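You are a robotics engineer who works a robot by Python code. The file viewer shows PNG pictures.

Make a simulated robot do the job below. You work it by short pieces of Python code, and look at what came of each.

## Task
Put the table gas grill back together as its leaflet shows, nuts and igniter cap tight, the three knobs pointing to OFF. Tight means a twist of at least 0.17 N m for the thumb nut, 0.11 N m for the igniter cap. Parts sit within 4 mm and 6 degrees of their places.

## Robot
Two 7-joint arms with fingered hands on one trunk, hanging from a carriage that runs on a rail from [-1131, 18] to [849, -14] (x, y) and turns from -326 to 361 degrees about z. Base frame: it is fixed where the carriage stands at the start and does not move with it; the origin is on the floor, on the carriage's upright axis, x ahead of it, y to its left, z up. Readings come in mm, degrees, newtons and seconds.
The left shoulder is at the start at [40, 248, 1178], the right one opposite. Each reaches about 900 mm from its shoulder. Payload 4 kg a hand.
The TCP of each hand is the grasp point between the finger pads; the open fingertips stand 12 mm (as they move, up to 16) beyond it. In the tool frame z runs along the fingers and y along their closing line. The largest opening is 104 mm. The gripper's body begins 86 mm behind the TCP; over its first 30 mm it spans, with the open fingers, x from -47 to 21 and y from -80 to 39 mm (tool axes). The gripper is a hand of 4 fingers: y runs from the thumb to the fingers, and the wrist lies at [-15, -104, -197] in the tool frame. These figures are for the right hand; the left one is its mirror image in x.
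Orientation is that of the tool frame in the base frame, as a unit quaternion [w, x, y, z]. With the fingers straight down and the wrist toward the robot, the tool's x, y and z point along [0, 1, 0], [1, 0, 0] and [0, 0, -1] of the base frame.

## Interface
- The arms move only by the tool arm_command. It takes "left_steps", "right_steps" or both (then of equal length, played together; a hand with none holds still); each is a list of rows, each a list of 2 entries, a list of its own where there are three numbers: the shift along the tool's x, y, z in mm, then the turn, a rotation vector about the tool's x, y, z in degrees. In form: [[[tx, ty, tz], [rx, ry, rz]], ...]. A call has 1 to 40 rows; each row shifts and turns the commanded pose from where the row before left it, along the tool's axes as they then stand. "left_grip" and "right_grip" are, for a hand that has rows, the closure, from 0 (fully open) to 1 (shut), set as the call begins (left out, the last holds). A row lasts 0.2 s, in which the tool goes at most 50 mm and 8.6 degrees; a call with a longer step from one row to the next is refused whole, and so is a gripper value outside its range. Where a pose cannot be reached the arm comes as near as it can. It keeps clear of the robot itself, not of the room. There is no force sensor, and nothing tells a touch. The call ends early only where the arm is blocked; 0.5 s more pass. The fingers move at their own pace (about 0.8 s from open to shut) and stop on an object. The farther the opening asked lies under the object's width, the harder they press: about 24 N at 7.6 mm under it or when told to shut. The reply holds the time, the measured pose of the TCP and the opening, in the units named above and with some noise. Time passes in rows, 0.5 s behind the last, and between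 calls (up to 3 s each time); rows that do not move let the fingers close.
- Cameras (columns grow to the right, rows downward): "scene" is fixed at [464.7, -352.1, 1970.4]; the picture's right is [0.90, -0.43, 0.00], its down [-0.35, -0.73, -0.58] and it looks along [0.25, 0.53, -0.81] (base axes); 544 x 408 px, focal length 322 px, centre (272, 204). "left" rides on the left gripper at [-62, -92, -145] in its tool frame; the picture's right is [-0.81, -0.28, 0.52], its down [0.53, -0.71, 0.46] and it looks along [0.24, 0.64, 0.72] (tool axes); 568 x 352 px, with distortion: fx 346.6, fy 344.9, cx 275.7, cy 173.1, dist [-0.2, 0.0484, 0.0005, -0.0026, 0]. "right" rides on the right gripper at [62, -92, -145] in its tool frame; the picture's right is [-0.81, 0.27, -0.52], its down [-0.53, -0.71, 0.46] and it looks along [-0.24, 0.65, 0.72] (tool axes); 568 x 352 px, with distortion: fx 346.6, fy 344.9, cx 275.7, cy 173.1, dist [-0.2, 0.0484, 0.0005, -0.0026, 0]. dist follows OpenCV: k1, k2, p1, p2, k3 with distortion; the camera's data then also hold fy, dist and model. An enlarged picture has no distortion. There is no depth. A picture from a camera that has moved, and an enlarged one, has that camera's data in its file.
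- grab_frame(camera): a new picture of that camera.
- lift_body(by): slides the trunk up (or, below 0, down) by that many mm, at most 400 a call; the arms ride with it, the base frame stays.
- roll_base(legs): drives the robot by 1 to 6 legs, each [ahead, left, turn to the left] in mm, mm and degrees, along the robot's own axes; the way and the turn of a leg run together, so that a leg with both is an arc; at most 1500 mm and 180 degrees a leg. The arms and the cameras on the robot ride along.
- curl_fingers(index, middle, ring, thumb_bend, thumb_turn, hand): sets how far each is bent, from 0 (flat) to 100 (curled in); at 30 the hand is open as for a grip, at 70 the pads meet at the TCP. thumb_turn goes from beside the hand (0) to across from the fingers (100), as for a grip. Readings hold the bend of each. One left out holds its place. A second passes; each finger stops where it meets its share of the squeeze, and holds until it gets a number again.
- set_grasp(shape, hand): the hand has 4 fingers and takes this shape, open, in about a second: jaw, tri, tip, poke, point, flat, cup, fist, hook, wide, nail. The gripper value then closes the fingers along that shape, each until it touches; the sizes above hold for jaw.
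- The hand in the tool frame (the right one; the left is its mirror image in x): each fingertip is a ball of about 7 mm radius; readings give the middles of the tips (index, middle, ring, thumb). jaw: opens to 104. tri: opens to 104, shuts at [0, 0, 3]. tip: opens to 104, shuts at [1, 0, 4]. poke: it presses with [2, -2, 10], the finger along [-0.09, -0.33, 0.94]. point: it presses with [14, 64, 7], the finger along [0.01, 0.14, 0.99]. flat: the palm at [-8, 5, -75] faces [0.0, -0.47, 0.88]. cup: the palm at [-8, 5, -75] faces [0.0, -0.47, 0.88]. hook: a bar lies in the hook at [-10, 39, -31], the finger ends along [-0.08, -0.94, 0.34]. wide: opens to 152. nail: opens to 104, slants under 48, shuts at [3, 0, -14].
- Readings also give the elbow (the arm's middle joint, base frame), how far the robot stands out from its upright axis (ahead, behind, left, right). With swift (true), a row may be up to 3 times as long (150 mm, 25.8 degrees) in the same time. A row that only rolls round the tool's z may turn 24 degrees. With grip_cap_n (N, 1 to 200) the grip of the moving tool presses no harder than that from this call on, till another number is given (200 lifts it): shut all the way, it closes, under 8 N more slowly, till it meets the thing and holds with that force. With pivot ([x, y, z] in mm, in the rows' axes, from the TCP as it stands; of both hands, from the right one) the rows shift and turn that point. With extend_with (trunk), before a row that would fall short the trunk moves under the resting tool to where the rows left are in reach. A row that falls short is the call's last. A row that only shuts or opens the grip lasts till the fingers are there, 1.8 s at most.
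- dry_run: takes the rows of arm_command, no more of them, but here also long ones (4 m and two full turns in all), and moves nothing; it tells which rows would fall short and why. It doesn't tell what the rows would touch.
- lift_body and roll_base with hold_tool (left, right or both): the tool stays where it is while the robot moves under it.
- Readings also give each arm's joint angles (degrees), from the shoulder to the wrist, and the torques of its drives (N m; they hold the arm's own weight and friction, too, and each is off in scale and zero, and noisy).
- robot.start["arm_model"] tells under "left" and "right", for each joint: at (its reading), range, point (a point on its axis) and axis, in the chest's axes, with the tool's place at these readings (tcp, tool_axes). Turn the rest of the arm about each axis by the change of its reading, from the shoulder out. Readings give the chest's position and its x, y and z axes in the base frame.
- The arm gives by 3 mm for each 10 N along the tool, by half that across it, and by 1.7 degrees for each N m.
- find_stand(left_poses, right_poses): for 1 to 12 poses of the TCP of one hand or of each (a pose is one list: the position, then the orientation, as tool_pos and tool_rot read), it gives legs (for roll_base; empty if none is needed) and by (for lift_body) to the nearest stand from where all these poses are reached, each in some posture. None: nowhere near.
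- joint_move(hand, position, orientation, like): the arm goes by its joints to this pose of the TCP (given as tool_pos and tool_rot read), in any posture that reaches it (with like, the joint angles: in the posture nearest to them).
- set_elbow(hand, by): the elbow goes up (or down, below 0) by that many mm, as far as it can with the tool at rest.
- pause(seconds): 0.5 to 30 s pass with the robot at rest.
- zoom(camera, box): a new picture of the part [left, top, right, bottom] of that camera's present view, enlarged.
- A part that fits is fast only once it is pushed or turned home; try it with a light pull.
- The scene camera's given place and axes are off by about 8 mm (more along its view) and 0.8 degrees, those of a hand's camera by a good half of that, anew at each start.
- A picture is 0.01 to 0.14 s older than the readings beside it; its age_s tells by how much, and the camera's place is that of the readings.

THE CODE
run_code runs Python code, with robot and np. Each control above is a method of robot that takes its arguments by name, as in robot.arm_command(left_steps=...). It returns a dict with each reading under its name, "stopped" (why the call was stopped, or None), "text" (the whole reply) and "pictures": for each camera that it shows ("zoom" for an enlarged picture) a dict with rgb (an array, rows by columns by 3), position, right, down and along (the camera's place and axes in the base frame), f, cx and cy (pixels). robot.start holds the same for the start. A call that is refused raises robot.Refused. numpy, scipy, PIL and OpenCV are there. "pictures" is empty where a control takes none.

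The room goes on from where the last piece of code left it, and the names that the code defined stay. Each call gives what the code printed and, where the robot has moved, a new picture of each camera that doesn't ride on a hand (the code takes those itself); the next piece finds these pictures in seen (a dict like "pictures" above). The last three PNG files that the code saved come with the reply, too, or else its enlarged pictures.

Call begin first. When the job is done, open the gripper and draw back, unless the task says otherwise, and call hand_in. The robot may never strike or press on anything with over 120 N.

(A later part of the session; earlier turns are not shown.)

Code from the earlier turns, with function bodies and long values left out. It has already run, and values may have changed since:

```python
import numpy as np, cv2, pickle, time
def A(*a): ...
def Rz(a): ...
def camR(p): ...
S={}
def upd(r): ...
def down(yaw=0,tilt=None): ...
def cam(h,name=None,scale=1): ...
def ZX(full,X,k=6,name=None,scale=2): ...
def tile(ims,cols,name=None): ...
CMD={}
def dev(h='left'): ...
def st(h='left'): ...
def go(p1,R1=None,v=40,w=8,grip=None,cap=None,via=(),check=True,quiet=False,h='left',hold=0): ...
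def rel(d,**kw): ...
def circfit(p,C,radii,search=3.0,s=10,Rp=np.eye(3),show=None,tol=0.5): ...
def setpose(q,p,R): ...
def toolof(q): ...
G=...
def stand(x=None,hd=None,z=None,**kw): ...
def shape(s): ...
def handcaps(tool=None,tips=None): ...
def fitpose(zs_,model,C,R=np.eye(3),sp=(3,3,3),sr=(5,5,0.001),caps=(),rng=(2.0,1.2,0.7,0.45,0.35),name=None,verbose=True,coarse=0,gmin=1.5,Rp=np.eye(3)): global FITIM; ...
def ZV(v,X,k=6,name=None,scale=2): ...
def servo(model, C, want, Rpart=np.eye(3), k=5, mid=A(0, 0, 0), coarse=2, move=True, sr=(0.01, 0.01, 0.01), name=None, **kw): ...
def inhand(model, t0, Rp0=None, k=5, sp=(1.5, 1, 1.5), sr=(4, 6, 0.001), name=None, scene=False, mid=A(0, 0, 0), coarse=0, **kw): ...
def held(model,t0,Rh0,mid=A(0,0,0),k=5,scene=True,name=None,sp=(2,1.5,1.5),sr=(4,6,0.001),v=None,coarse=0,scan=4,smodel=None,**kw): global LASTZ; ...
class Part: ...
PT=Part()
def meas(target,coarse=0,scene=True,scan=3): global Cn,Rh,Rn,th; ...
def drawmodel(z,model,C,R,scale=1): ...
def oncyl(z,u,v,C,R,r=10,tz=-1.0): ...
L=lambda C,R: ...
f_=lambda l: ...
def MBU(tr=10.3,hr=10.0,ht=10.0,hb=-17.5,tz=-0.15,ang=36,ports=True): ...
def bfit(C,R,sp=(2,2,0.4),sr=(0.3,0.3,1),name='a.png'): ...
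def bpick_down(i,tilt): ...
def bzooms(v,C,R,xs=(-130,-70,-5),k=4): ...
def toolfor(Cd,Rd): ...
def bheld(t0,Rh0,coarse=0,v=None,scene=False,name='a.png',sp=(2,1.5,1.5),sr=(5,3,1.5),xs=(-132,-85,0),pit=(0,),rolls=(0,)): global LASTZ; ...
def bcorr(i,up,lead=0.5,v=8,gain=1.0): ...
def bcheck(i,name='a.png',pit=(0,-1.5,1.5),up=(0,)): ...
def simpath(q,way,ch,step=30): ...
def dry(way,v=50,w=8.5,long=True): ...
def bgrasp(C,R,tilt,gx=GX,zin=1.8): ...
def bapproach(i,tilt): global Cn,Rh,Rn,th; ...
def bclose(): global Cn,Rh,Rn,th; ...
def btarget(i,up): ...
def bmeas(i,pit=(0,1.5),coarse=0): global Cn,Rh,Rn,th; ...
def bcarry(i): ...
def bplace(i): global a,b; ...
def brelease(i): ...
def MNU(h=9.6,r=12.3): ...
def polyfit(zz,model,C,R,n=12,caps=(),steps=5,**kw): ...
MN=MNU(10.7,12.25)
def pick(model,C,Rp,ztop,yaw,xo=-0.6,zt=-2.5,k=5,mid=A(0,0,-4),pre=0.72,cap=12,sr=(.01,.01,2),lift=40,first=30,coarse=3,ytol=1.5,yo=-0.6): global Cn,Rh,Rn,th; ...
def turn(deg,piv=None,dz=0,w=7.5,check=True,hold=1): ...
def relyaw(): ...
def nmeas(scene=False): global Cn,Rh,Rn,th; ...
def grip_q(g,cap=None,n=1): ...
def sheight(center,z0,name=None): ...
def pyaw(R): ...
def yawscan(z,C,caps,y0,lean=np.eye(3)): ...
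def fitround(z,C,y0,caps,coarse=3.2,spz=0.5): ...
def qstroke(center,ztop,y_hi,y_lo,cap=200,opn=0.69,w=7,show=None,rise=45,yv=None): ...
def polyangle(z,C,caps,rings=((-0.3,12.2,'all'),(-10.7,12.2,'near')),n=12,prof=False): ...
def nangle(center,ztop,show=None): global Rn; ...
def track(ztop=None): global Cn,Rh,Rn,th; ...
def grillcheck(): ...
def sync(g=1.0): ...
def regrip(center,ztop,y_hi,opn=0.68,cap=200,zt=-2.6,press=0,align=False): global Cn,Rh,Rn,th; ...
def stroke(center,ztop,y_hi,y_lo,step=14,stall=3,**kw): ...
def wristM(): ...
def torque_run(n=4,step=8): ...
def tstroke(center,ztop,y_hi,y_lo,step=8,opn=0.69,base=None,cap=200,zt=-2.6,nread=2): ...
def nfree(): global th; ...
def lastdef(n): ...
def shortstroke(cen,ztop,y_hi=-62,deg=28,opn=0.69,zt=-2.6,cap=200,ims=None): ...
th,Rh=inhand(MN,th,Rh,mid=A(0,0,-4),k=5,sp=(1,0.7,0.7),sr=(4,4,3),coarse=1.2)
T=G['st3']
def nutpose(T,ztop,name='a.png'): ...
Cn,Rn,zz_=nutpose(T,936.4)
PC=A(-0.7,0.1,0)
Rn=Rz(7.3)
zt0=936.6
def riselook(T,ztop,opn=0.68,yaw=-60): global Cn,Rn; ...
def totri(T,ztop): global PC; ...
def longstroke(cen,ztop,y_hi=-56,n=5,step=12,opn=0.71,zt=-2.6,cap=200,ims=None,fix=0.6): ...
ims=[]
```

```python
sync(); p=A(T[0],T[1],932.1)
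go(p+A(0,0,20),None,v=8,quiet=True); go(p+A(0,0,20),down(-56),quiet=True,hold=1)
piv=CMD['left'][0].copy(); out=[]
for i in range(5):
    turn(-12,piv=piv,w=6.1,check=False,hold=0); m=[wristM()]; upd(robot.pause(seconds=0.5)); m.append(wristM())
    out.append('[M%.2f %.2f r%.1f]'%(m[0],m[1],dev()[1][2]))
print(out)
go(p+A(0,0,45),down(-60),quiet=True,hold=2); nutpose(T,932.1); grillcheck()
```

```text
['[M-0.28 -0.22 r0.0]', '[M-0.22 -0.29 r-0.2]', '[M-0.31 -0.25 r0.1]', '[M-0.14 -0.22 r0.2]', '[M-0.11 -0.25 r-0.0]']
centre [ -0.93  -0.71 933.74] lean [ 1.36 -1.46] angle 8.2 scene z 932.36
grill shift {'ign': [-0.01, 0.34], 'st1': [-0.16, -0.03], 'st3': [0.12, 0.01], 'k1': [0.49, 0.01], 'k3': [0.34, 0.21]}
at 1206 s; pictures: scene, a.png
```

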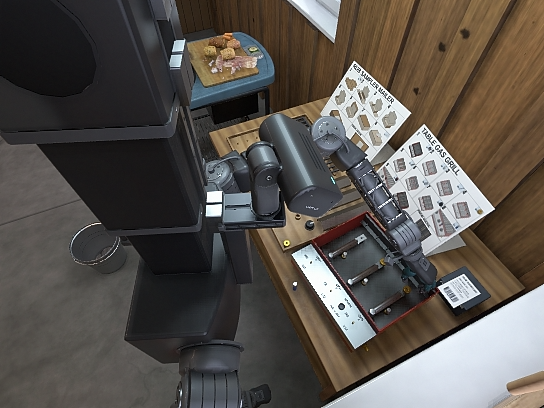

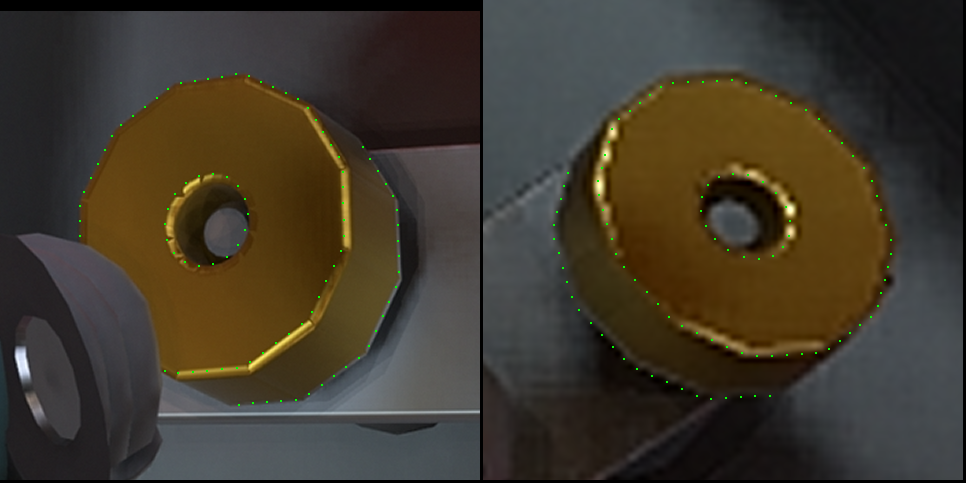

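```python
T=G['st2']; p=A(T[0],T[1],932.05)
go(p+A(0,0,50),down(-56),via=[(CMD['left'][0]+A(0,0,8),None)],v=30,hold=2,quiet=True); sync()
go(p+A(0,0,16),v=10,hold=2,quiet=True); sync(); go(p+A(0,0,13),v=10,hold=1)
ims=[]
for i in range(3): longstroke(T,932.05,ims=ims,opn=0.70)
tile([cv2.resize(i,(240,240)) for i in ims],6,'a.png'); st()
```

```text
pos [1022.   -66.4  945.7] yaw -56.2 tilt 0.2 dev [-0.3 -0.   0.7] [-0.  -0.1 -0.1] open 30.7 q [98, 45, -125, 101, 64, -27, 39] elb [870, 318, 1319]
1.0[M-0.32 o15.7 x-0.5 th-4.5 r0.0] -1.2[M0.10 o15.8 x0.9 th-4.5 r0.3] -1.0[M0.12 o14.9 x-1.9 th2.0 r0.6] -7.3[M0.07 o14.8 x-2.2 th1.1 r0.7] -0.8[M-0.01 o9.9 x-1.6 th11.1 r0.3] sum -9.3 angle 28.1
0.0[M-0.15 o13.9 x0.2 th-2.9 r-0.2] -0.5[M-0.11 o13.9 x0.3 th-4.1 r0.1] -2.6[M0.01 o13.8 x1.4 th-5.0 r0.3] -6.1[M0.37 o13.6 x-0.1 th-7.8 r0.6] 1.2[M-0.01 o9.6 x0.6 th11.7 r-0.2] sum -7.8 angle 21.5
-0.9[M-0.34 o15.4 x-0.4 th-3.6 r0.1] 0.6[M-0.13 o17.2 x0.0 th-4.3 r0.3] -0.9[M-0.05 o16.2 x0.1 th-5.9 r0.5] -10.2[M0.12 o15.0 x0.4 th-4.9 r0.6] 0.1[M0.54 o14.9 x-0.0 th-8.5 r1.3] sum -11.3 angle 10.0
pos [1021.8  -66.2  929.6] yaw -115.9 tilt 0.2 dev [-0.4  0.5  0.2] [ 0.1 -0.1  0.1] open 31.8 q [78, 40, -100, 74, 124, -57, -76] elb [874, 282, 1240]
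at 1242 s; pictures: scene, a.png
```

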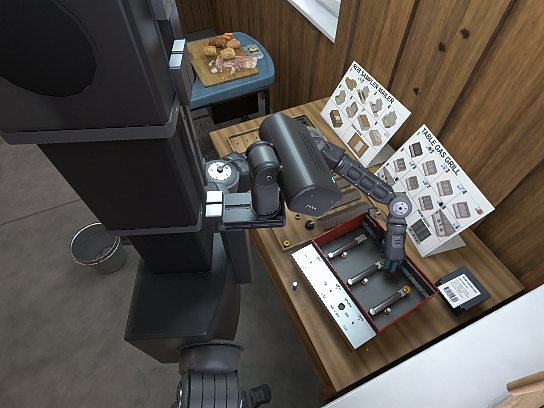

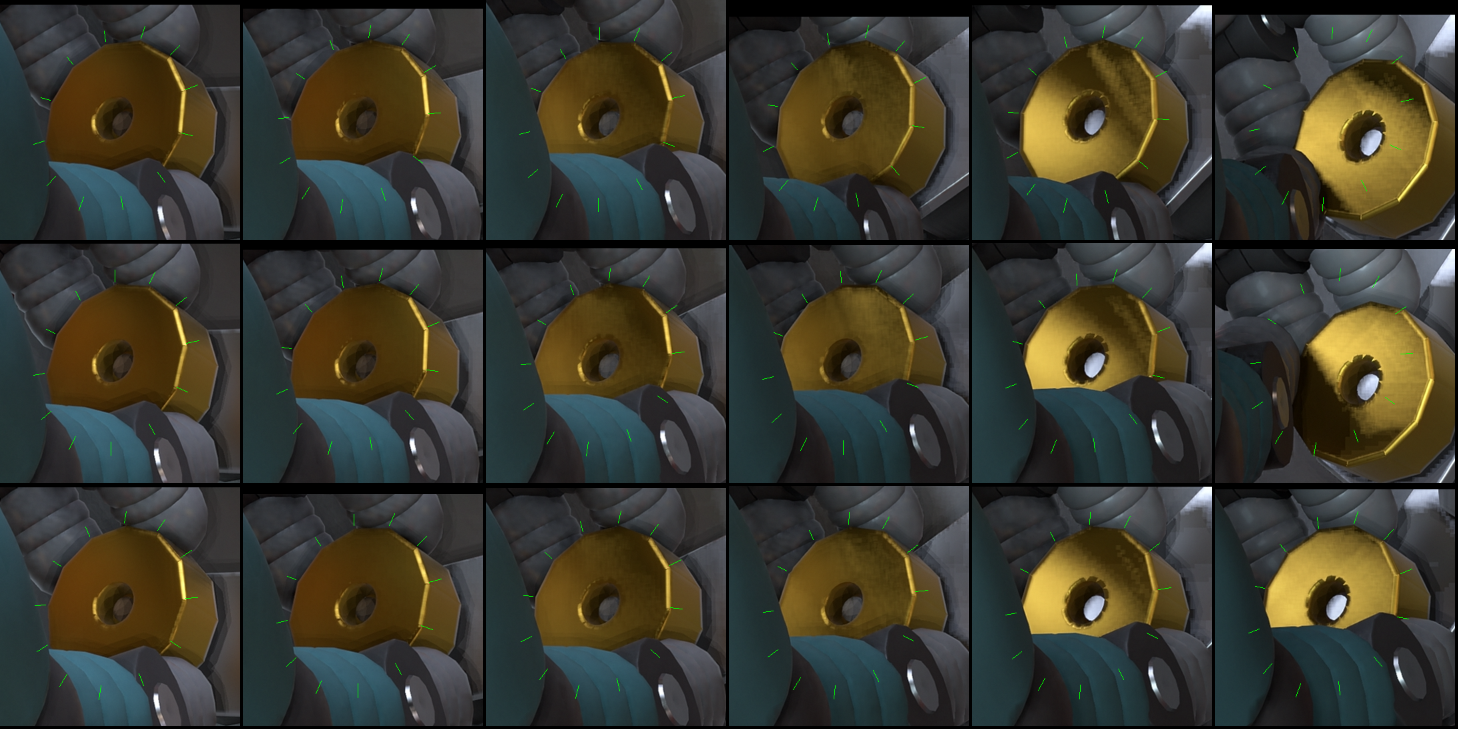

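```python
ims=[]
for yh in (-66,-76):
    longstroke(T,932.05,y_hi=yh,n=6,step=8,ims=ims,opn=0.70)
tile([cv2.resize(i,(210,210)) for i in ims],7,'a.png'); st(); grillcheck()
```

```text
0.2[M-0.12 o13.2 x-0.1 th-2.3 r-0.0] -0.0[M-0.04 o12.3 x-0.9 th-3.9 r0.3] 0.1[M-0.19 o12.7 x-0.1 th-4.9 r-0.1] -1.5[M0.07 o13.2 x1.0 th-4.1 r0.4] -0.4[M0.28 o13.2 x0.6 th-5.0 r0.8] 0.7[M0.44 o13.2 x0.1 th-8.1 r0.8] sum -1.0 angle 8.9
-0.6[M-0.21 o12.1 x-0.5 th-1.4 r-0.0] -0.1[M0.11 o12.2 x-0.9 th-2.1 r0.4] -0.4[M0.11 o12.7 x0.4 th-4.3 r0.1] -0.9[M0.18 o12.8 x-0.0 th-4.8 r0.8] 0.7[M-0.08 o9.9 x4.2 th12.9 r0.2] OFF sum -1.3 angle 7.6
pos [1021.9  -66.7  930.3] yaw -115.9 tilt 0.1 dev [-0.3 -0.   0.9] [-0.1  0.   0.1] open 32.0 q [79, 40, -100, 73, 125, -56, -77] elb [873, 283, 1246]
grill shift {'ign': [0.06, 0.51], 'st1': [-3.18, -3.2], 'st3': [0.31, 0.46], 'k1': [0.09, -0.19], 'k3': [0.58, 0.25]}
at 1265 s; pictures: scene, a.png
```

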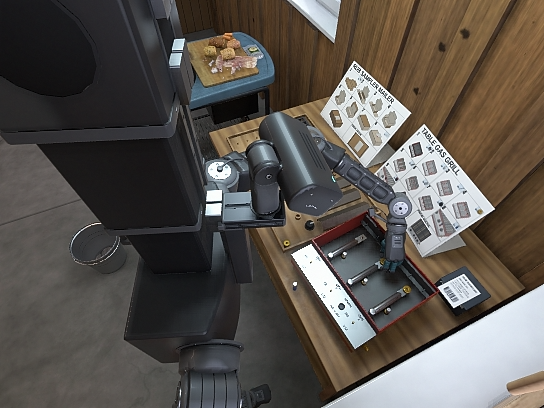

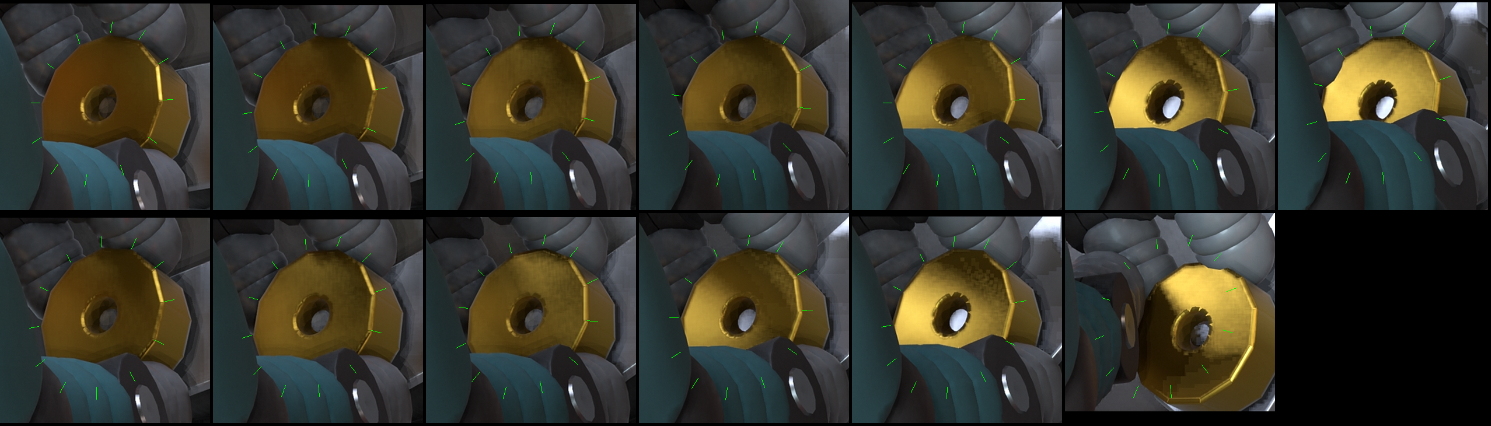

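```python
sync(); p=CMD['left'][0]
go(p+A(0,0,125),down(-95),via=[(p+A(0,0,25),None,10)],v=30,hold=1)
shape('tip'); grip_q(1.0,cap=12,n=5); print(S['left_opening'],S['left_fingertips'])
stand(375,-16)
nutC=A(760.6,168.5,881.6)
print(dry([(A(nutC[0],nutC[1],1050),down(-98)),(nutC+A(0,0,10),down(-98)),(nutC+A(6,32,-2),down(-90))]))
```

```text
pos [1022.   -67.9 1056.4] yaw -94.9 tilt 0.1 dev [ 0.2 -1.1  1.6] [ 0.1 -0.   0.1] open 32.1 q [95, 49, -104, 91, 118, -50, -42] elb [862, 331, 1317]
0.1 [[-3.0, 1.8, 3.7], [9.6, -4.3, -55.0], [25.5, -5.9, -62.9], [1.3, -6.5, 2.9]]
Traceback (most recent call last):
  File "code140", line 4, in <module>
    stand(375,-16)
    ~~~~~^^^^^^^^^
AssertionError: ('right arm too near', array([ 239.69, -221.93,    0.  ]), array([ 402.52, -190.15,    0.  ]))
at 1272 s; pictures: scene
```

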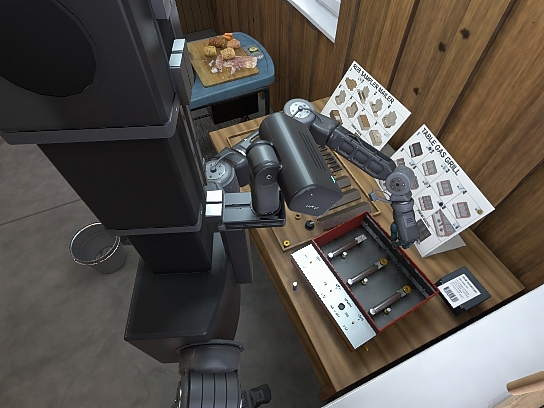

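```python
grip_q(0.9,n=2); grip_q(0.975,cap=200,n=3); print(S['left_opening'],S['left_fingertips'])
stand(hd=-16); stand(x=380)
nutC=A(760.6,168.5,881.6)
print(dry([(A(nutC[0],nutC[1],1050),down(-98)),(nutC+A(0,0,10),down(-98)),(nutC+A(6,32,-2),down(-90))]))
```

```text
3.5 [[-0.6, 8.7, 4.1], [7.2, -4.3, -47.7], [25.6, -6.7, -55.9], [1.4, -7.4, 2.8]]
base [431.4, -5.4, -16.3] [432.8, -6.2, 1301.2]
pos [1024.5  -11.6 1056.2] yaw -89.8 tilt 0.1 dev [-0.2  0.2 -0.1] [ 0. -0. -0.] open 3.5 q [95, 49, -104, 91, 118, -50, -43] elb [830, 371, 1316]
base [376.0, -5.6, -16.3] [380.5, -5.8, 1301.7]
pos [ 974.2  -11.4 1055.7] yaw -89.8 tilt 0.1 dev [ 0.  -0.2 -0.5] [ 0. -0. -0.] open 3.5 q [95, 49, -104, 91, 118, -50, -43] elb [778, 370, 1313]
3 every row is in reach
left fingertips at the last pose, as now bent (base frame): [[765.0, 193.0, 875.0], [774.0, 205.0, 926.0], [791.0, 208.0, 934.0], [767.0, 210.0, 876.0]]
True
at 1279 s; pictures: scene
```

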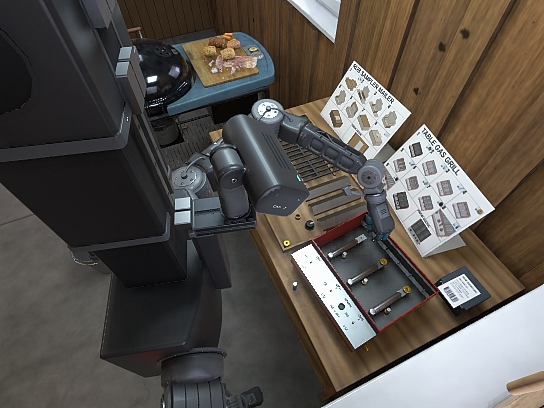

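```python
go(nutC+A(0,0,50),down(-98),via=[(A(nutC[0],nutC[1],1050),down(-98))],v=35,hold=2); sync()
l=cam('left','l.png',2); v={'full':l,'z':{}}; z=ZV(v,nutC,4,'z.png',1.5); zs=ZX(cam('scene'),nutC,6)
caps=handcaps(toolof(l))
C,R_=fitpose([z,zs],MN,nutC,Rz(11.3),sp=(3,3,1),sr=(.01,.01,3),caps=caps,coarse=2,name='a.png')
```

```text
pos [759.  167.4 931.1] yaw -97.9 tilt 0.3 dev [-1.6 -1.1 -0.5] [0.2 0.1 0.1] open 3.5 q [83, 90, -115, 129, 104, -41, -60] elb [602, 525, 1285]
fit [760.8  169.38 881.85] axis tilt xy [ 0. -0.] yaw 11.44 dx [0.2  0.88 0.25 0.   0.   0.14] sd [0.08 0.1  0.21 0.01 0.01 1.43] inl 175/196
at 1282 s; pictures: scene, l.png, z.png, a.png
```

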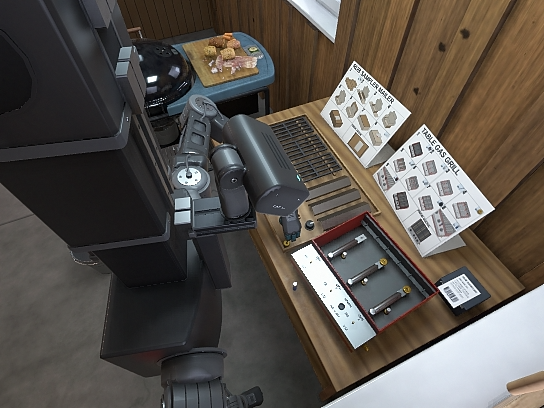

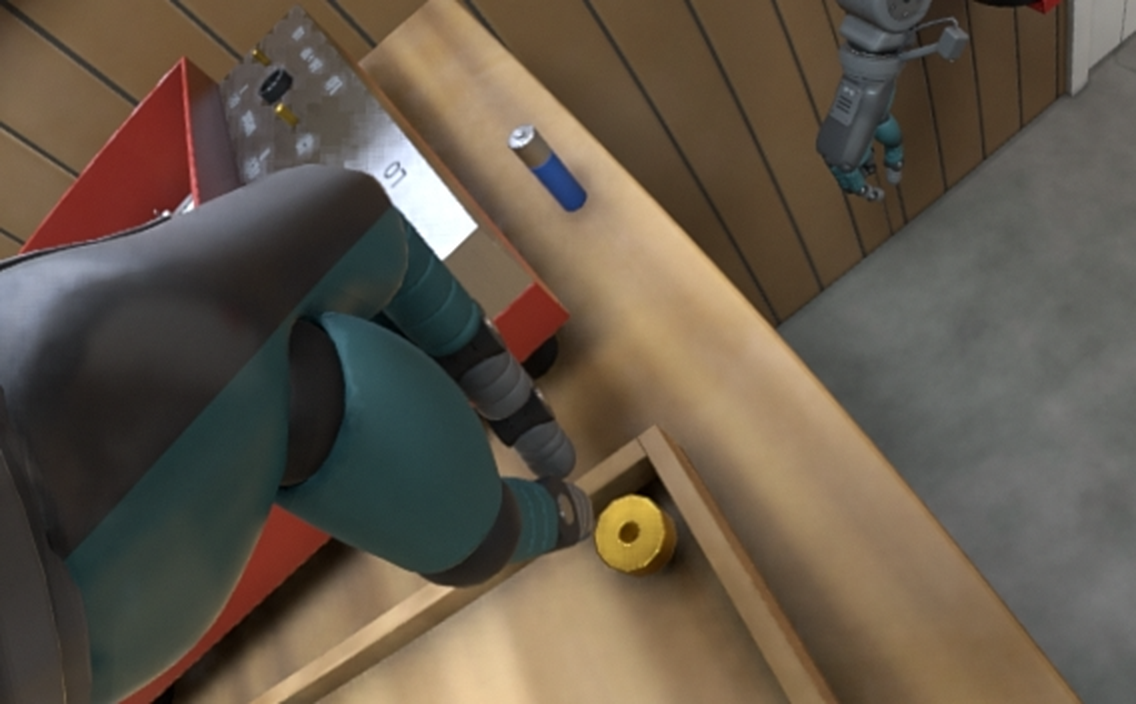

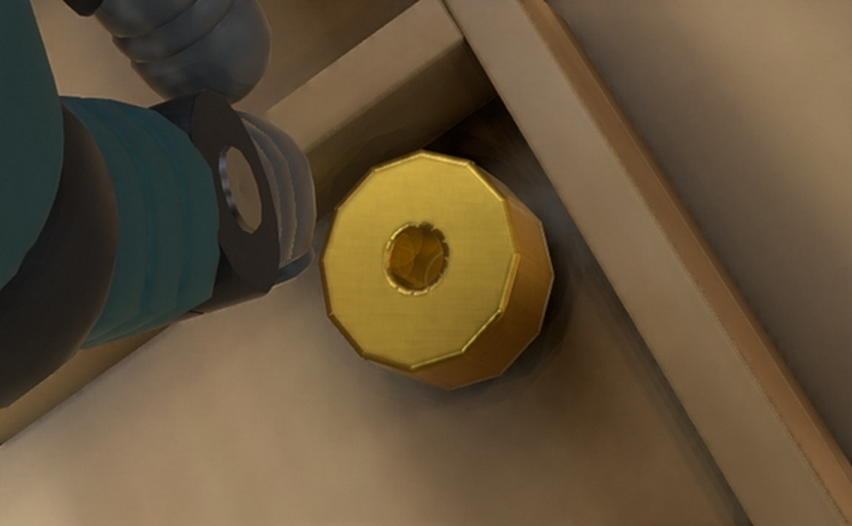

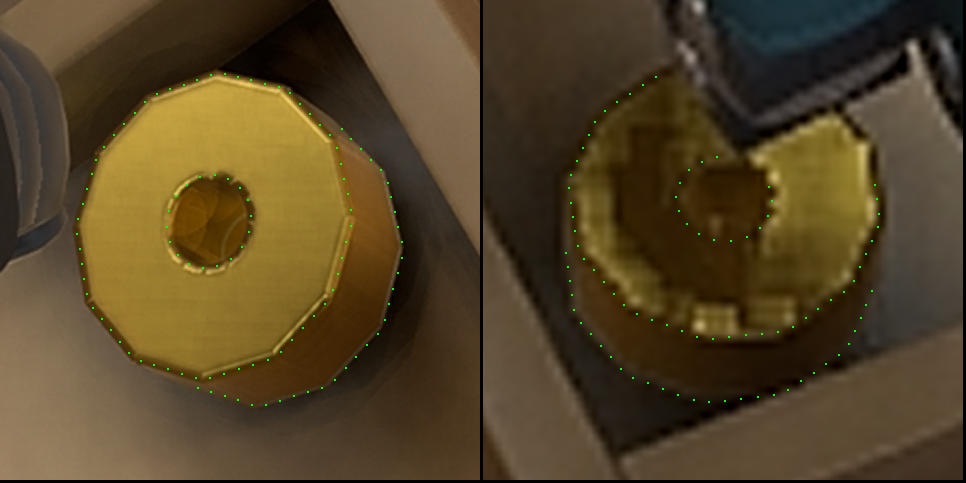

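```python
nutC=C.copy(); nutC[2]=881.6; R=down(-98)
tg=nutC-R@A(0.2,1.5,0)
go(tg+A(0,0,18),R,v=8,hold=2); sync(); go(tg+A(0,0,15),R,v=4,hold=1,check=False); sync()
go(tg+A(0,0,8.6),R,v=2,hold=1,check=False); print(S['left_fingertips'])
l=cam('left'); z0=ZX(l,nutC,4); zs0=ZX(cam('scene'),nutC,6)
dvec=A(np.cos(np.radians(80)),np.sin(np.radians(80)),0)
rel(8*dvec,v=2,hold=1,check=False); print(S['left_fingertips'])
l=cam('left'); z1=ZX(l,nutC+8*dvec,4); zs1=ZX(cam('scene'),nutC,6)
tile([z0['rgb'],z1['rgb'],zs0['rgb'],zs1['rgb']],2,'a.png');
```

```text
pos [761.2 170.9 899.4] yaw -97.9 tilt 0.3 dev [ 0.4  0.  -0.2] [0.2 0.1 0.1] open 3.5 q [80, 87, -117, 125, 104, -36, -64] elb [617, 519, 1280]
pos [760.2 170.5 896.5] yaw -97.9 tilt 0.3 dev [-0.6 -0.4 -0.1] [0.2 0.1 0.1] open 3.5 q [79, 87, -117, 125, 104, -36, -64] elb [616, 520, 1281]
pos [761.3 169.9 893.8] yaw -98.0 tilt 0.6 dev [ 0.5 -1.   3.6] [-0.6  0.  -0. ] open 2.7 q [79, 87, -117, 124, 106, -35, -66] elb [621, 521, 1280]
[[-1.7, 7.7, 4.3], [7.2, -4.3, -47.7], [25.3, -7.0, -54.5], [0.5, -8.9, 3.3]]
pos [761.9 176.3 893.6] yaw -98.0 tilt 0.8 dev [-0.3 -2.5  3.4] [-0.8  0.1 -0. ] open 5.4 q [78, 88, -117, 124, 108, -36, -68] elb [614, 519, 1280]
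[[-0.7, 10.1, 3.8], [7.2, -4.3, -47.7], [25.3, -7.0, -54.5], [-0.2, -9.9, 3.2]]
at 1287 s; pictures: scene, a.png
```

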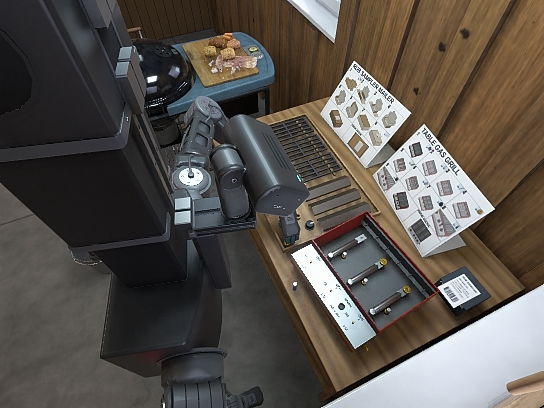

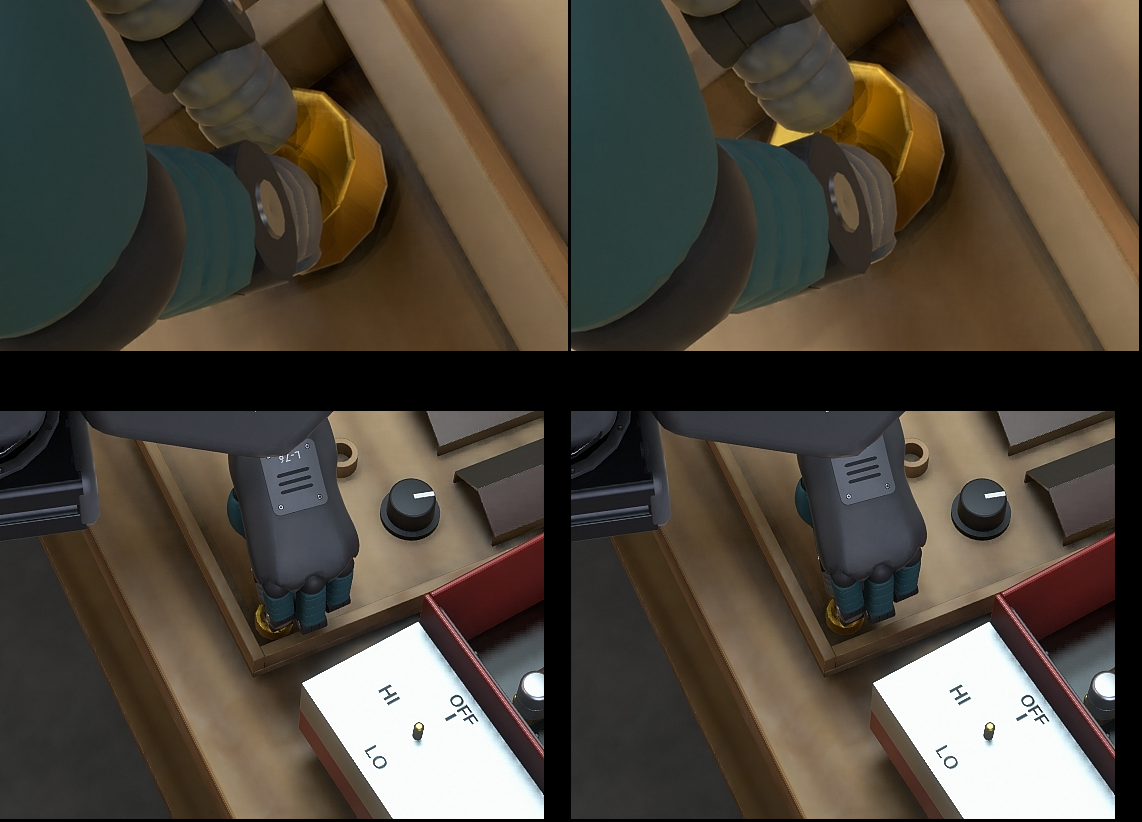

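```python
rel((0,0,1.3),v=2,check=False,quiet=True)
ims=[]
for i in range(2):
    rel(8*dvec,v=2,hold=1,check=False); print(S['left_fingertips'])
    l=cam('left'); ims+=[ZX(l,nutC+(12+8*i)*dvec,4)['rgb'],ZX(cam('scene'),nutC,6)['rgb']]
tile(ims,2,'a.png');
```

```text
pos [764.7 185.5 892.7] yaw -98.0 tilt 0.5 dev [ 1.1 -1.2  1.2] [-0.5 -0.1 -0. ] open 4.1 q [78, 89, -116, 123, 108, -36, -70] elb [612, 522, 1281]
[[-1.2, 7.4, 4.5], [7.2, -4.3, -47.7], [25.3, -7.0, -54.5], [-0.2, -9.9, 3.2]]
pos [766.4 194.2 893.1] yaw -98.0 tilt 0.5 dev [ 1.4 -0.3  1.6] [-0.5 -0.1 -0. ] open 2.6 q [78, 90, -116, 122, 110, -37, -72] elb [607, 523, 1283]
[[-0.6, 9.7, 4.1], [7.2, -4.3, -47.7], [25.3, -7.0, -54.5], [1.7, -10.0, 2.9]]
at 1290 s; pictures: scene, a.png
```

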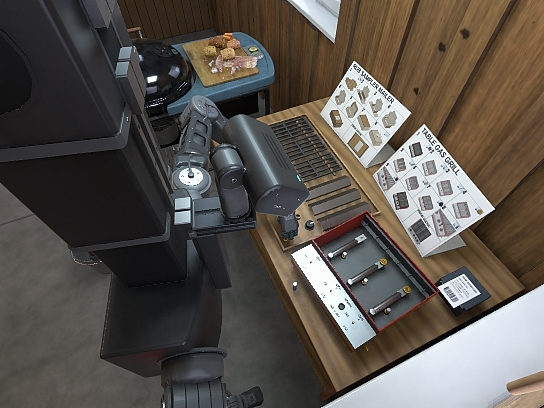

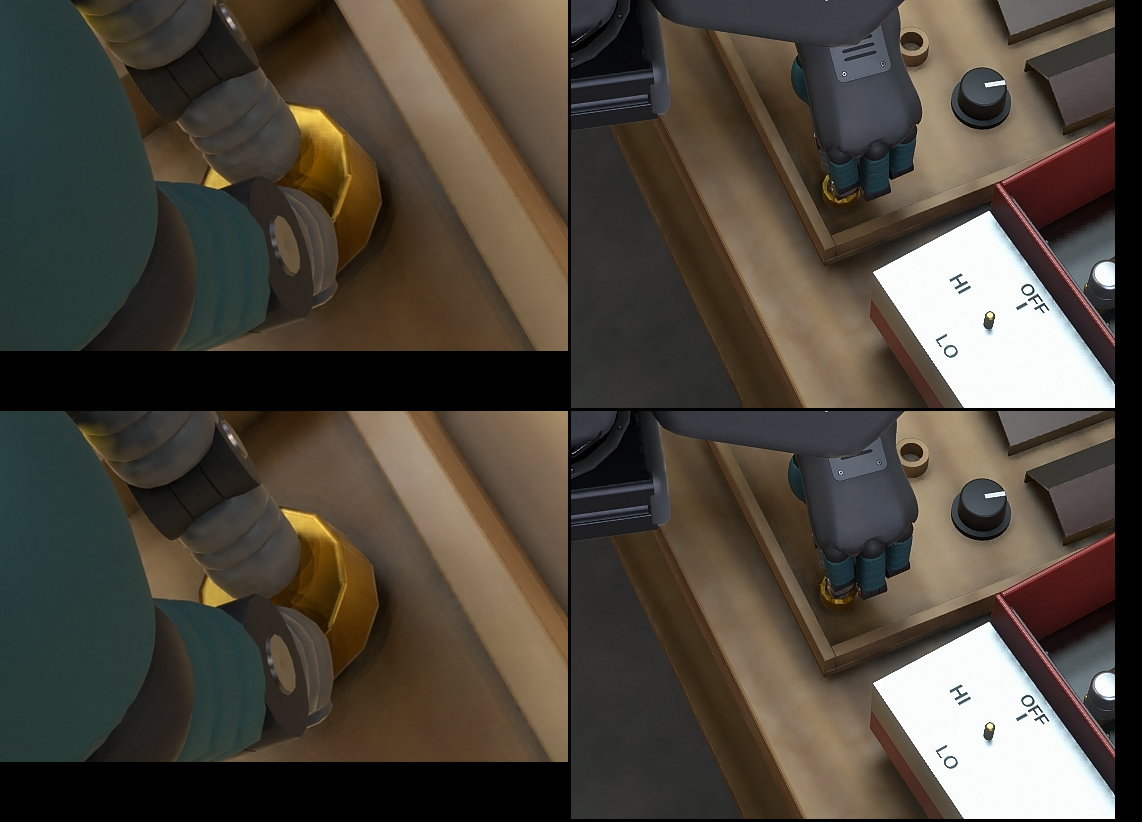

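```python
rel(8*dvec,v=2,hold=1,check=False,quiet=True); rel((0,0,6),v=2,check=False,quiet=True); rel((0,0,35),v=10,check=False,hold=1); sync()
grip_q(0.65,n=3)
C0=nutC+30*dvec
l=cam('left','l.png',1.5); z=ZX(l,C0,5); caps=handcaps(toolof(l))
C,_=fitpose([z],PT.round,C0,sp=(3,3,0.1),sr=(.01,.01,.01),coarse=4,caps=caps,name='a.png')
a,q=polyangle(z,C,caps,PT.rings,12); print(C,a,q)
```

```text
pos [766.8 202.7 933.1] yaw -98.0 tilt 0.4 dev [0.4 0.3 0.6] [-0.4 -0.1 -0. ] open 5.2 q [80, 95, -112, 126, 110, -44, -70] elb [582, 535, 1290]
fit [766.54 195.7  881.6 ] axis tilt xy [-0.  0.] yaw -0.00 dx [ 0.52 -3.23 -0.   -0.   -0.   -0.  ] sd [0.08 0.09 0.1  0.01 0.01 0.01] inl 90/104
[766.54 195.7  881.6 ] 29.95809208257006 0.39706783463791706
at 1295 s; pictures: scene, l.png, a.png
```

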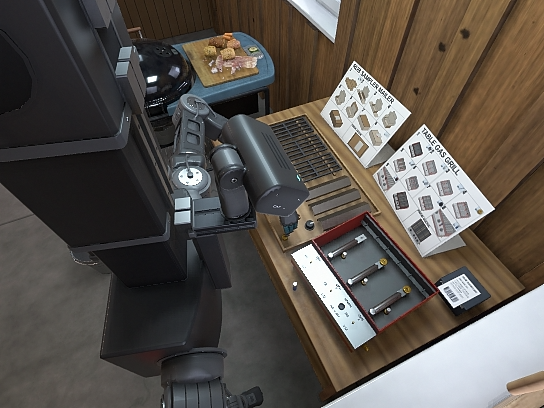

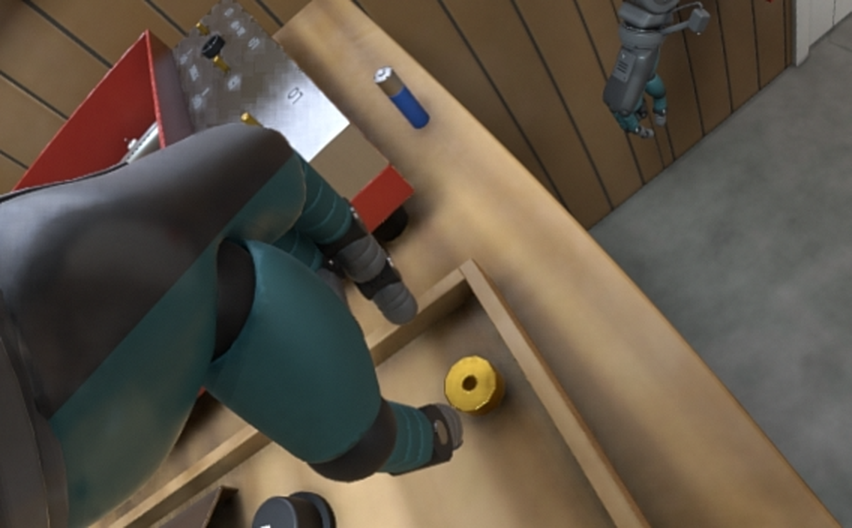

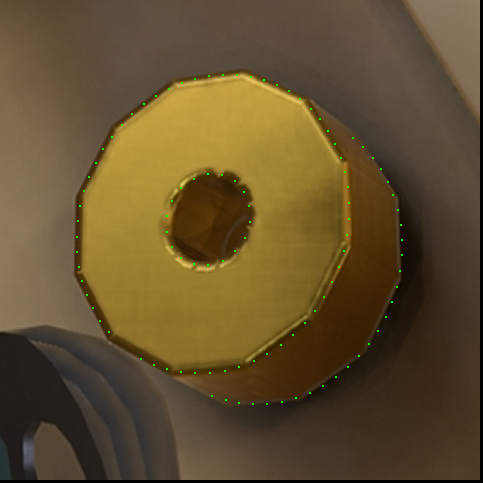

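```python
def close_on(cap=12,w=None,soft=6):
    grip_q(1.0,cap=soft,n=2); o=[S['left_opening']]
    for i in range(8):
        grip_q(1.0,cap=soft,n=3); o.append(S['left_opening'])
        if abs(o[-1]-o[-2])<0.3 and (w is None or o[-1]<w+1): break
    if cap!=soft:
        grip_q(1.0,cap=cap,n=2); o.append(S['left_opening']); grip_q(1.0,cap=cap,n=2); o.append(S['left_opening'])
    print('closing',o,'tips',S['left_fingertips'][0],S['left_fingertips'][3])
def pick(model,C,Rp,ztop,yaw,xo=-0.6,zt=-2.5,k=5,mid=A(0,0,-4),pre=0.72,cap=12,sr=(.01,.01,2),lift=40,first=30,coarse=3,ytol=1.5,yo=-0.6,w=None,xtol=0.5):
    global th,Rh,Cn,Rn
    C=A(C).copy(); C[2]=ztop; R=down(yaw)
    go(C+A(0,0,first),R,via=[(C+A(0,0,max(first+10,CMD['left'][0][2]-ztop)),R)],hold=3,v=25)
    C,Rp,e=servo(model,C,(xo,yo,first),Rp,k=k,mid=mid,coarse=coarse,move=False,sr=sr); C[2]=ztop
    sync(); p0=CMD['left'][0]; go(p0+e-A(0,0,first-zt),R,via=[(p0+e*A(1,1,0)-A(0,0,first*0.4),R,8)],v=5,check=False,quiet=True,hold=1)
    for i in range(5):
        C,Rp,e=servo(model,C,(xo,yo,zt),Rp,k=k,mid=mid,move=False,coarse=2,sr=sr); C[2]=ztop; et=R.T@e
        if abs(et[0])<xtol and abs(et[1])<ytol and abs(et[2])<0.9: break
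        rel(e*0.8,check=False,quiet=True,hold=1)
    i0=FITIM[0]; th=A(xo,yo,zt)+et; Rh=R.T@Rp
    if pre: grip_q(pre)
    close_on(cap,w)
    th,Rh=inhand(model,th,Rh,mid=mid,k=k,sp=(1,0.7,0.7),sr=(4,4,3),coarse=1.2); i1=FITIM[0]
    if lift:
        rel((0,0,lift),v=10,check=False,quiet=True,hold=1)
        th,Rh=inhand(model,th,Rh,mid=mid,k=k,sp=(1,0.7,0.7),sr=(4,4,3),coarse=1.2)
    tile([i0,i1,FITIM[0]],3,'b.png')
pick(MN,C,Rz(0),881.6,-90,w=24,cap=10); st()
```

```text
pos [765.5 196.4 909.3] yaw -90.1 tilt 0.2 dev [-1.   0.7 -2.3] [-0.2 -0.  -0.1] open 37.0 q [77, 94, -113, 126, 105, -35, -62] elb [587, 532, 1289]
fit [766.37 197.12 881.6 ] axis tilt xy [0. 0.] yaw -0.41 dx [-0.17  1.43 -0.   -0.    0.   -0.41] sd [0.13 0.16 0.28 0.01 0.01 1.44] inl 70/86
 in tool [ 0.4  -0.87 28.14] error (base) [1.   0.28 1.86]
fit [766.37 197.12 881.6 ] axis tilt xy [0. 0.] yaw -0.41 dx [-0. -0.  0.  0.  0.  0.] sd [0.14 0.17 0.28 0.01 0.01 1.35] inl 80/100
 in tool [-1.85  0.06 -1.44] error (base) [-1.25 -0.65 -1.06]
fit [766.76 196.36 881.56] axis tilt xy [0. 0.] yaw -0.57 dx [ 0.39 -0.76 -0.04 -0.    0.   -0.17] sd [0.15 0.17 0.28 0.01 0.01 1.42] inl 75/97
 in tool [-1.69 -0.44 -1.34] error (base) [-1.09 -0.15 -1.16]
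fit [765.64 196.73 881.65] axis tilt xy [0. 0.] yaw -0.51 dx [-1.12  0.36  0.05 -0.    0.    0.06] sd [0.14 0.18 0.28 0.01 0.01 1.42] inl 82/95
 in tool [-0.76 -0.85 -2.11] error (base) [-0.16  0.25 -0.39]
closing [16.3, 16.5, 15.8, 15.8] tips [0.1, 15.2, 3.4] [-0.3, -17.7, 3.2]
 in hand: origin [-0.84 -1.26 -1.89] axis lean (tool x,y) deg [-2.76  1.18] open 15.8
 in hand: origin [-1.19 -0.72 -1.88] axis lean (tool x,y) deg [-3.07  1.6 ] open 15.7
pos [765.7 197.  918.4] yaw -90.1 tilt 0.3 dev [0.6 1.  1.1] [ 0.1 -0.2 -0.1] open 15.7 q [76, 95, -111, 128, 103, -36, -60] elb [582, 531, 1291]
at 1305 s; pictures: scene, b.png
```

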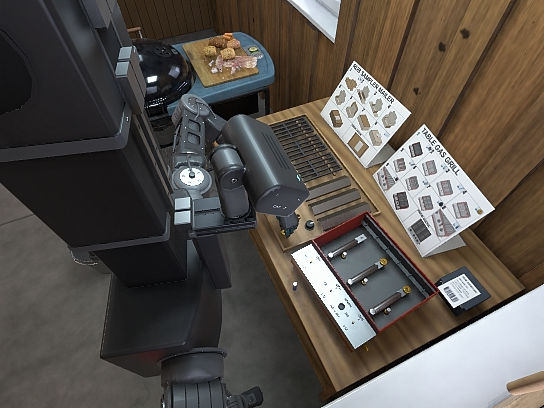

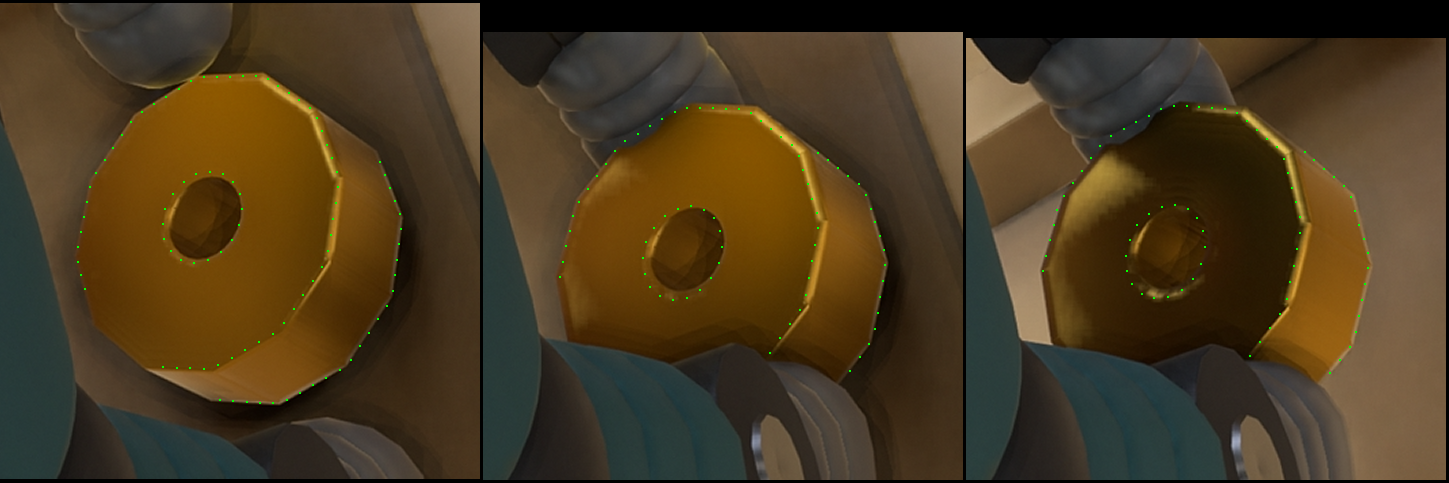

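```python
for i in range(2):
    upd(robot.pause(seconds=3)); th,Rh=inhand(MN,th,Rh,mid=A(0,0,-4),k=5,sp=(1,0.7,0.7),sr=(4,4,3),coarse=1.2)
print(S['left_fingertips'])
T=G['st1']; p=CMD['left'][0]
way=[(A(p[0],p[1],1040),None),(A(T[0],T[1],1040),down(-48))]
print(dry(way+[(T+A(0,0,5),down(-48)),(T+A(0,0,5),down(-18)),(T+A(0,0,5),down(-90)),(T+A(0,0,5),down(-130))]))
```

```text
in hand: origin [-0.68 -0.78 -1.55] axis lean (tool x,y) deg [-2.52  2.68] open 14.3
 in hand: origin [-0.68 -0.78 -1.55] axis lean (tool x,y) deg [-2.52  2.68] open 14.3
[[-0.6, 15.8, 3.7], [7.4, -2.7, -58.4], [25.4, -3.8, -66.1], [0.3, -17.2, 3.6]]
6 every row is in reach
left fingertips at the last pose, as now bent (base frame): [[1004.0, 37.0, 931.0], [1022.0, 47.0, 993.0], [1036.0, 37.0, 1001.0], [1025.0, 63.0, 931.0]]
True
at 1311 s; pictures: scene, 3645_zoom.png, 3648_zoom.png
```

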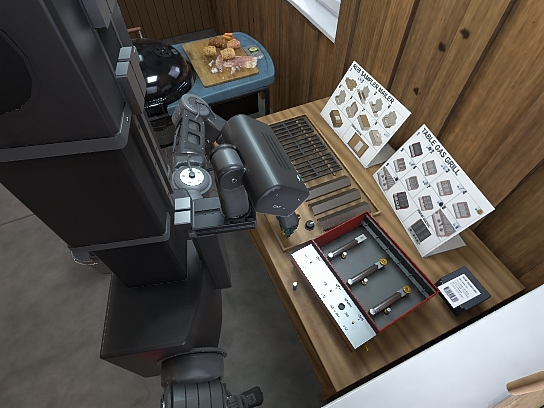

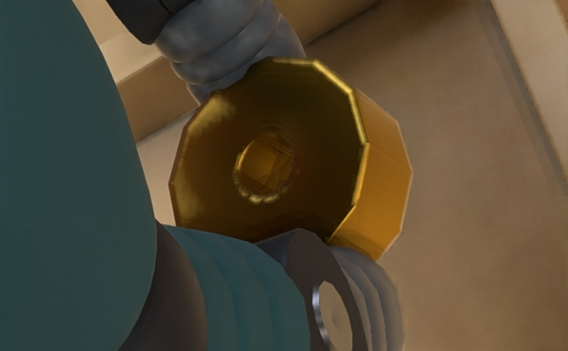

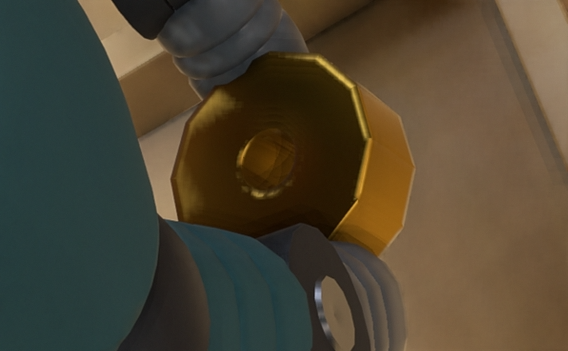

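```python
go(*way[-1],via=way[:-1],v=35,hold=1)
go(T+A(0,0,34),down(-48),via=[(T+A(0,0,70),None,25)],v=12,hold=2)
REFS=['st1']
v={'full':cam('left','l.png',2),'z':{}}; z1=ZV(v,T,6); z2=ZX(cam('scene'),T,6); sh=[]
for z_ in (z1,z2):
    r=circfit(z_,T,[2.0],search=2,show=sh); print(r and (r[0]-T,r[1:]))
tile(sh,2,'b.png')
e=meas(T,coarse=1.2)
```

```text
pos [1014.9   48.8 1042.5] yaw -47.8 tilt 0.4 dev [ 1.6 -0.4  2.5] [-0.3 -0.2  0.2] open 14.7 q [89, 59, -98, 101, 78, -45, 15] elb [749, 418, 1294]
pos [1011.9   48.6  964.4] yaw -47.9 tilt 0.4 dev [-1.4 -0.6  1.1] [-0.3 -0.2  0.1] open 14.7 q [84, 56, -103, 98, 73, -36, 18] elb [755, 407, 1271]
(array([-1.64, -0.2 ,  0.  ]), (array([1.96]), 1.0138888888888888))
(array([-0.12, -0.54,  0.  ]), (array([2.08]), 0.5833333333333334))
 held at [1012.55   48.52  965.43] lean [-0.06  2.59] | in hand [-0.33  0.14 -0.74] [-1.7  1.6] open 14.7 t 1315.3
   end [-0.7  -1.4  21.11]
at 1315 s; pictures: scene, l.png, b.png, a.png
```

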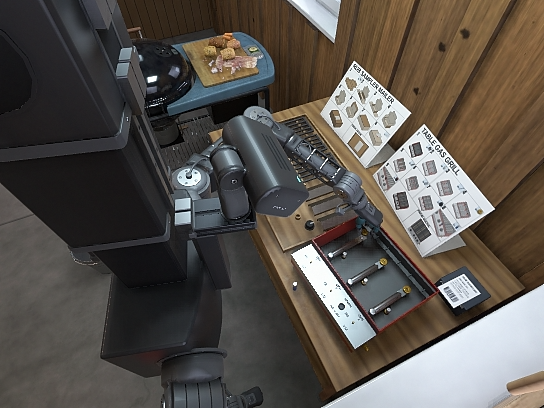

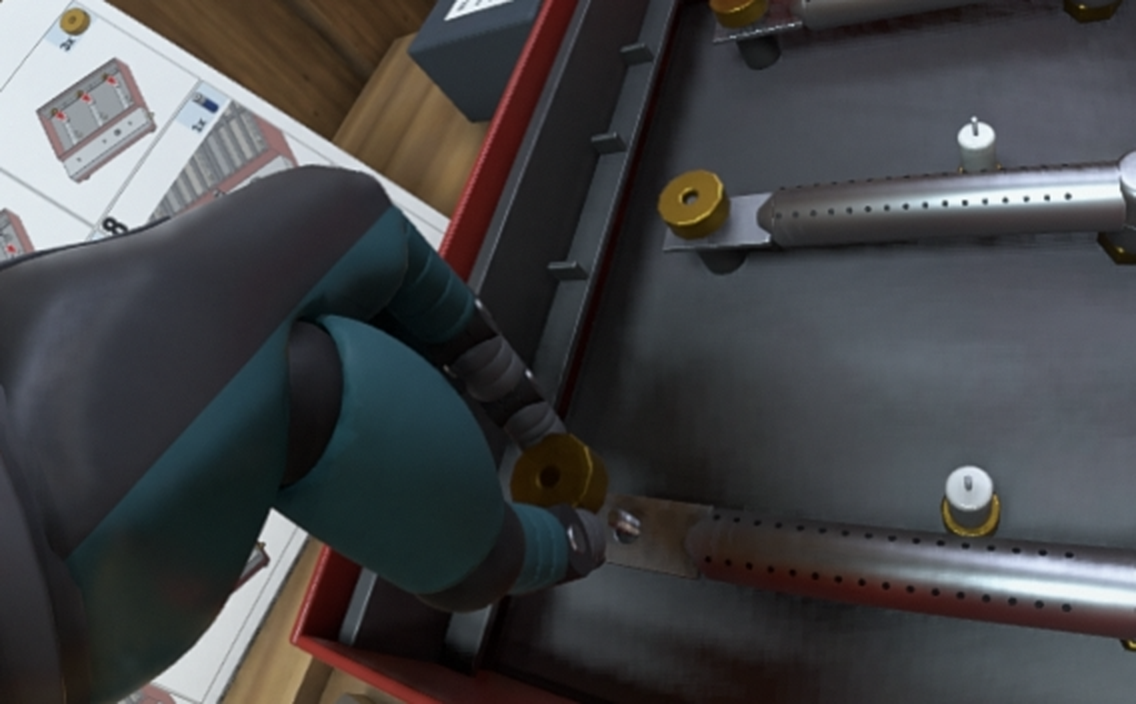

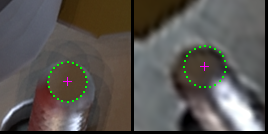

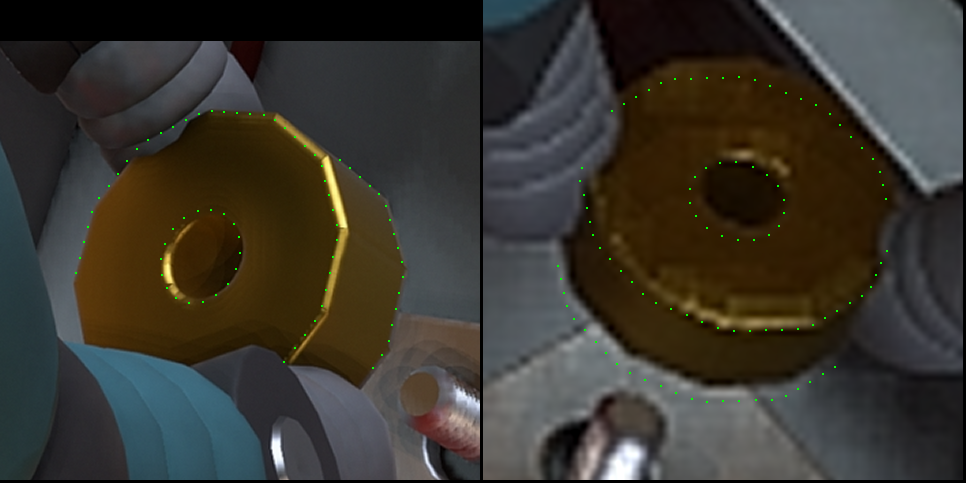

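```python
def studoff(T,n=4):
    o=[]
    for i in range(n):
        upd(robot.pause(seconds=0.5)); v={'full':cam('left'),'z':{}}; r=circfit(ZV(v,T,6),T,[2.0],search=3); o.append(T-r[0])
    print(np.round(o,2).tolist()); return np.median(o,0)
OFF=studoff(T)
def oview():
    v={'full':cam('left'),'z':{}}; setpose(v['full'],v['full']['position']+OFF,camR(v['full'])); return v
def meas(target,coarse=0,scene=True,scan=3):
    global Cn,Rn,th,Rh
    Cn,Rn,th,Rh=held(PT.model,th,Rh,mid=PT.mid,k=PT.k,sr=PT.sr,name='a.png',v=oview(),coarse=coarse,scene=scene,scan=scan)
    e=Cn+Rn@PT.end-target; print('   end',e); return e
e=meas(T); e=meas(T)
```

```text
[[1.71, 0.26, 0.0], [1.7, 0.29, 0.0], [1.71, 0.28, 0.0], [1.7, 0.25, 0.0]]
 held at [1013.09   48.98  967.38] lean [0.73 1.72] | in hand [-1.03 -0.91 -2.37] [-1.75  0.39] open 14.7 t 1317.3
   end [-0.36 -0.71 23.06]
 held at [1013.17   48.96  967.31] lean [0.69 1.59] | in hand [-0.99 -0.84 -2.3 ] [-1.64  0.32] open 14.7 t 1317.3
   end [-0.28 -0.7  22.99]
at 1317 s; pictures: scene, a.png
```

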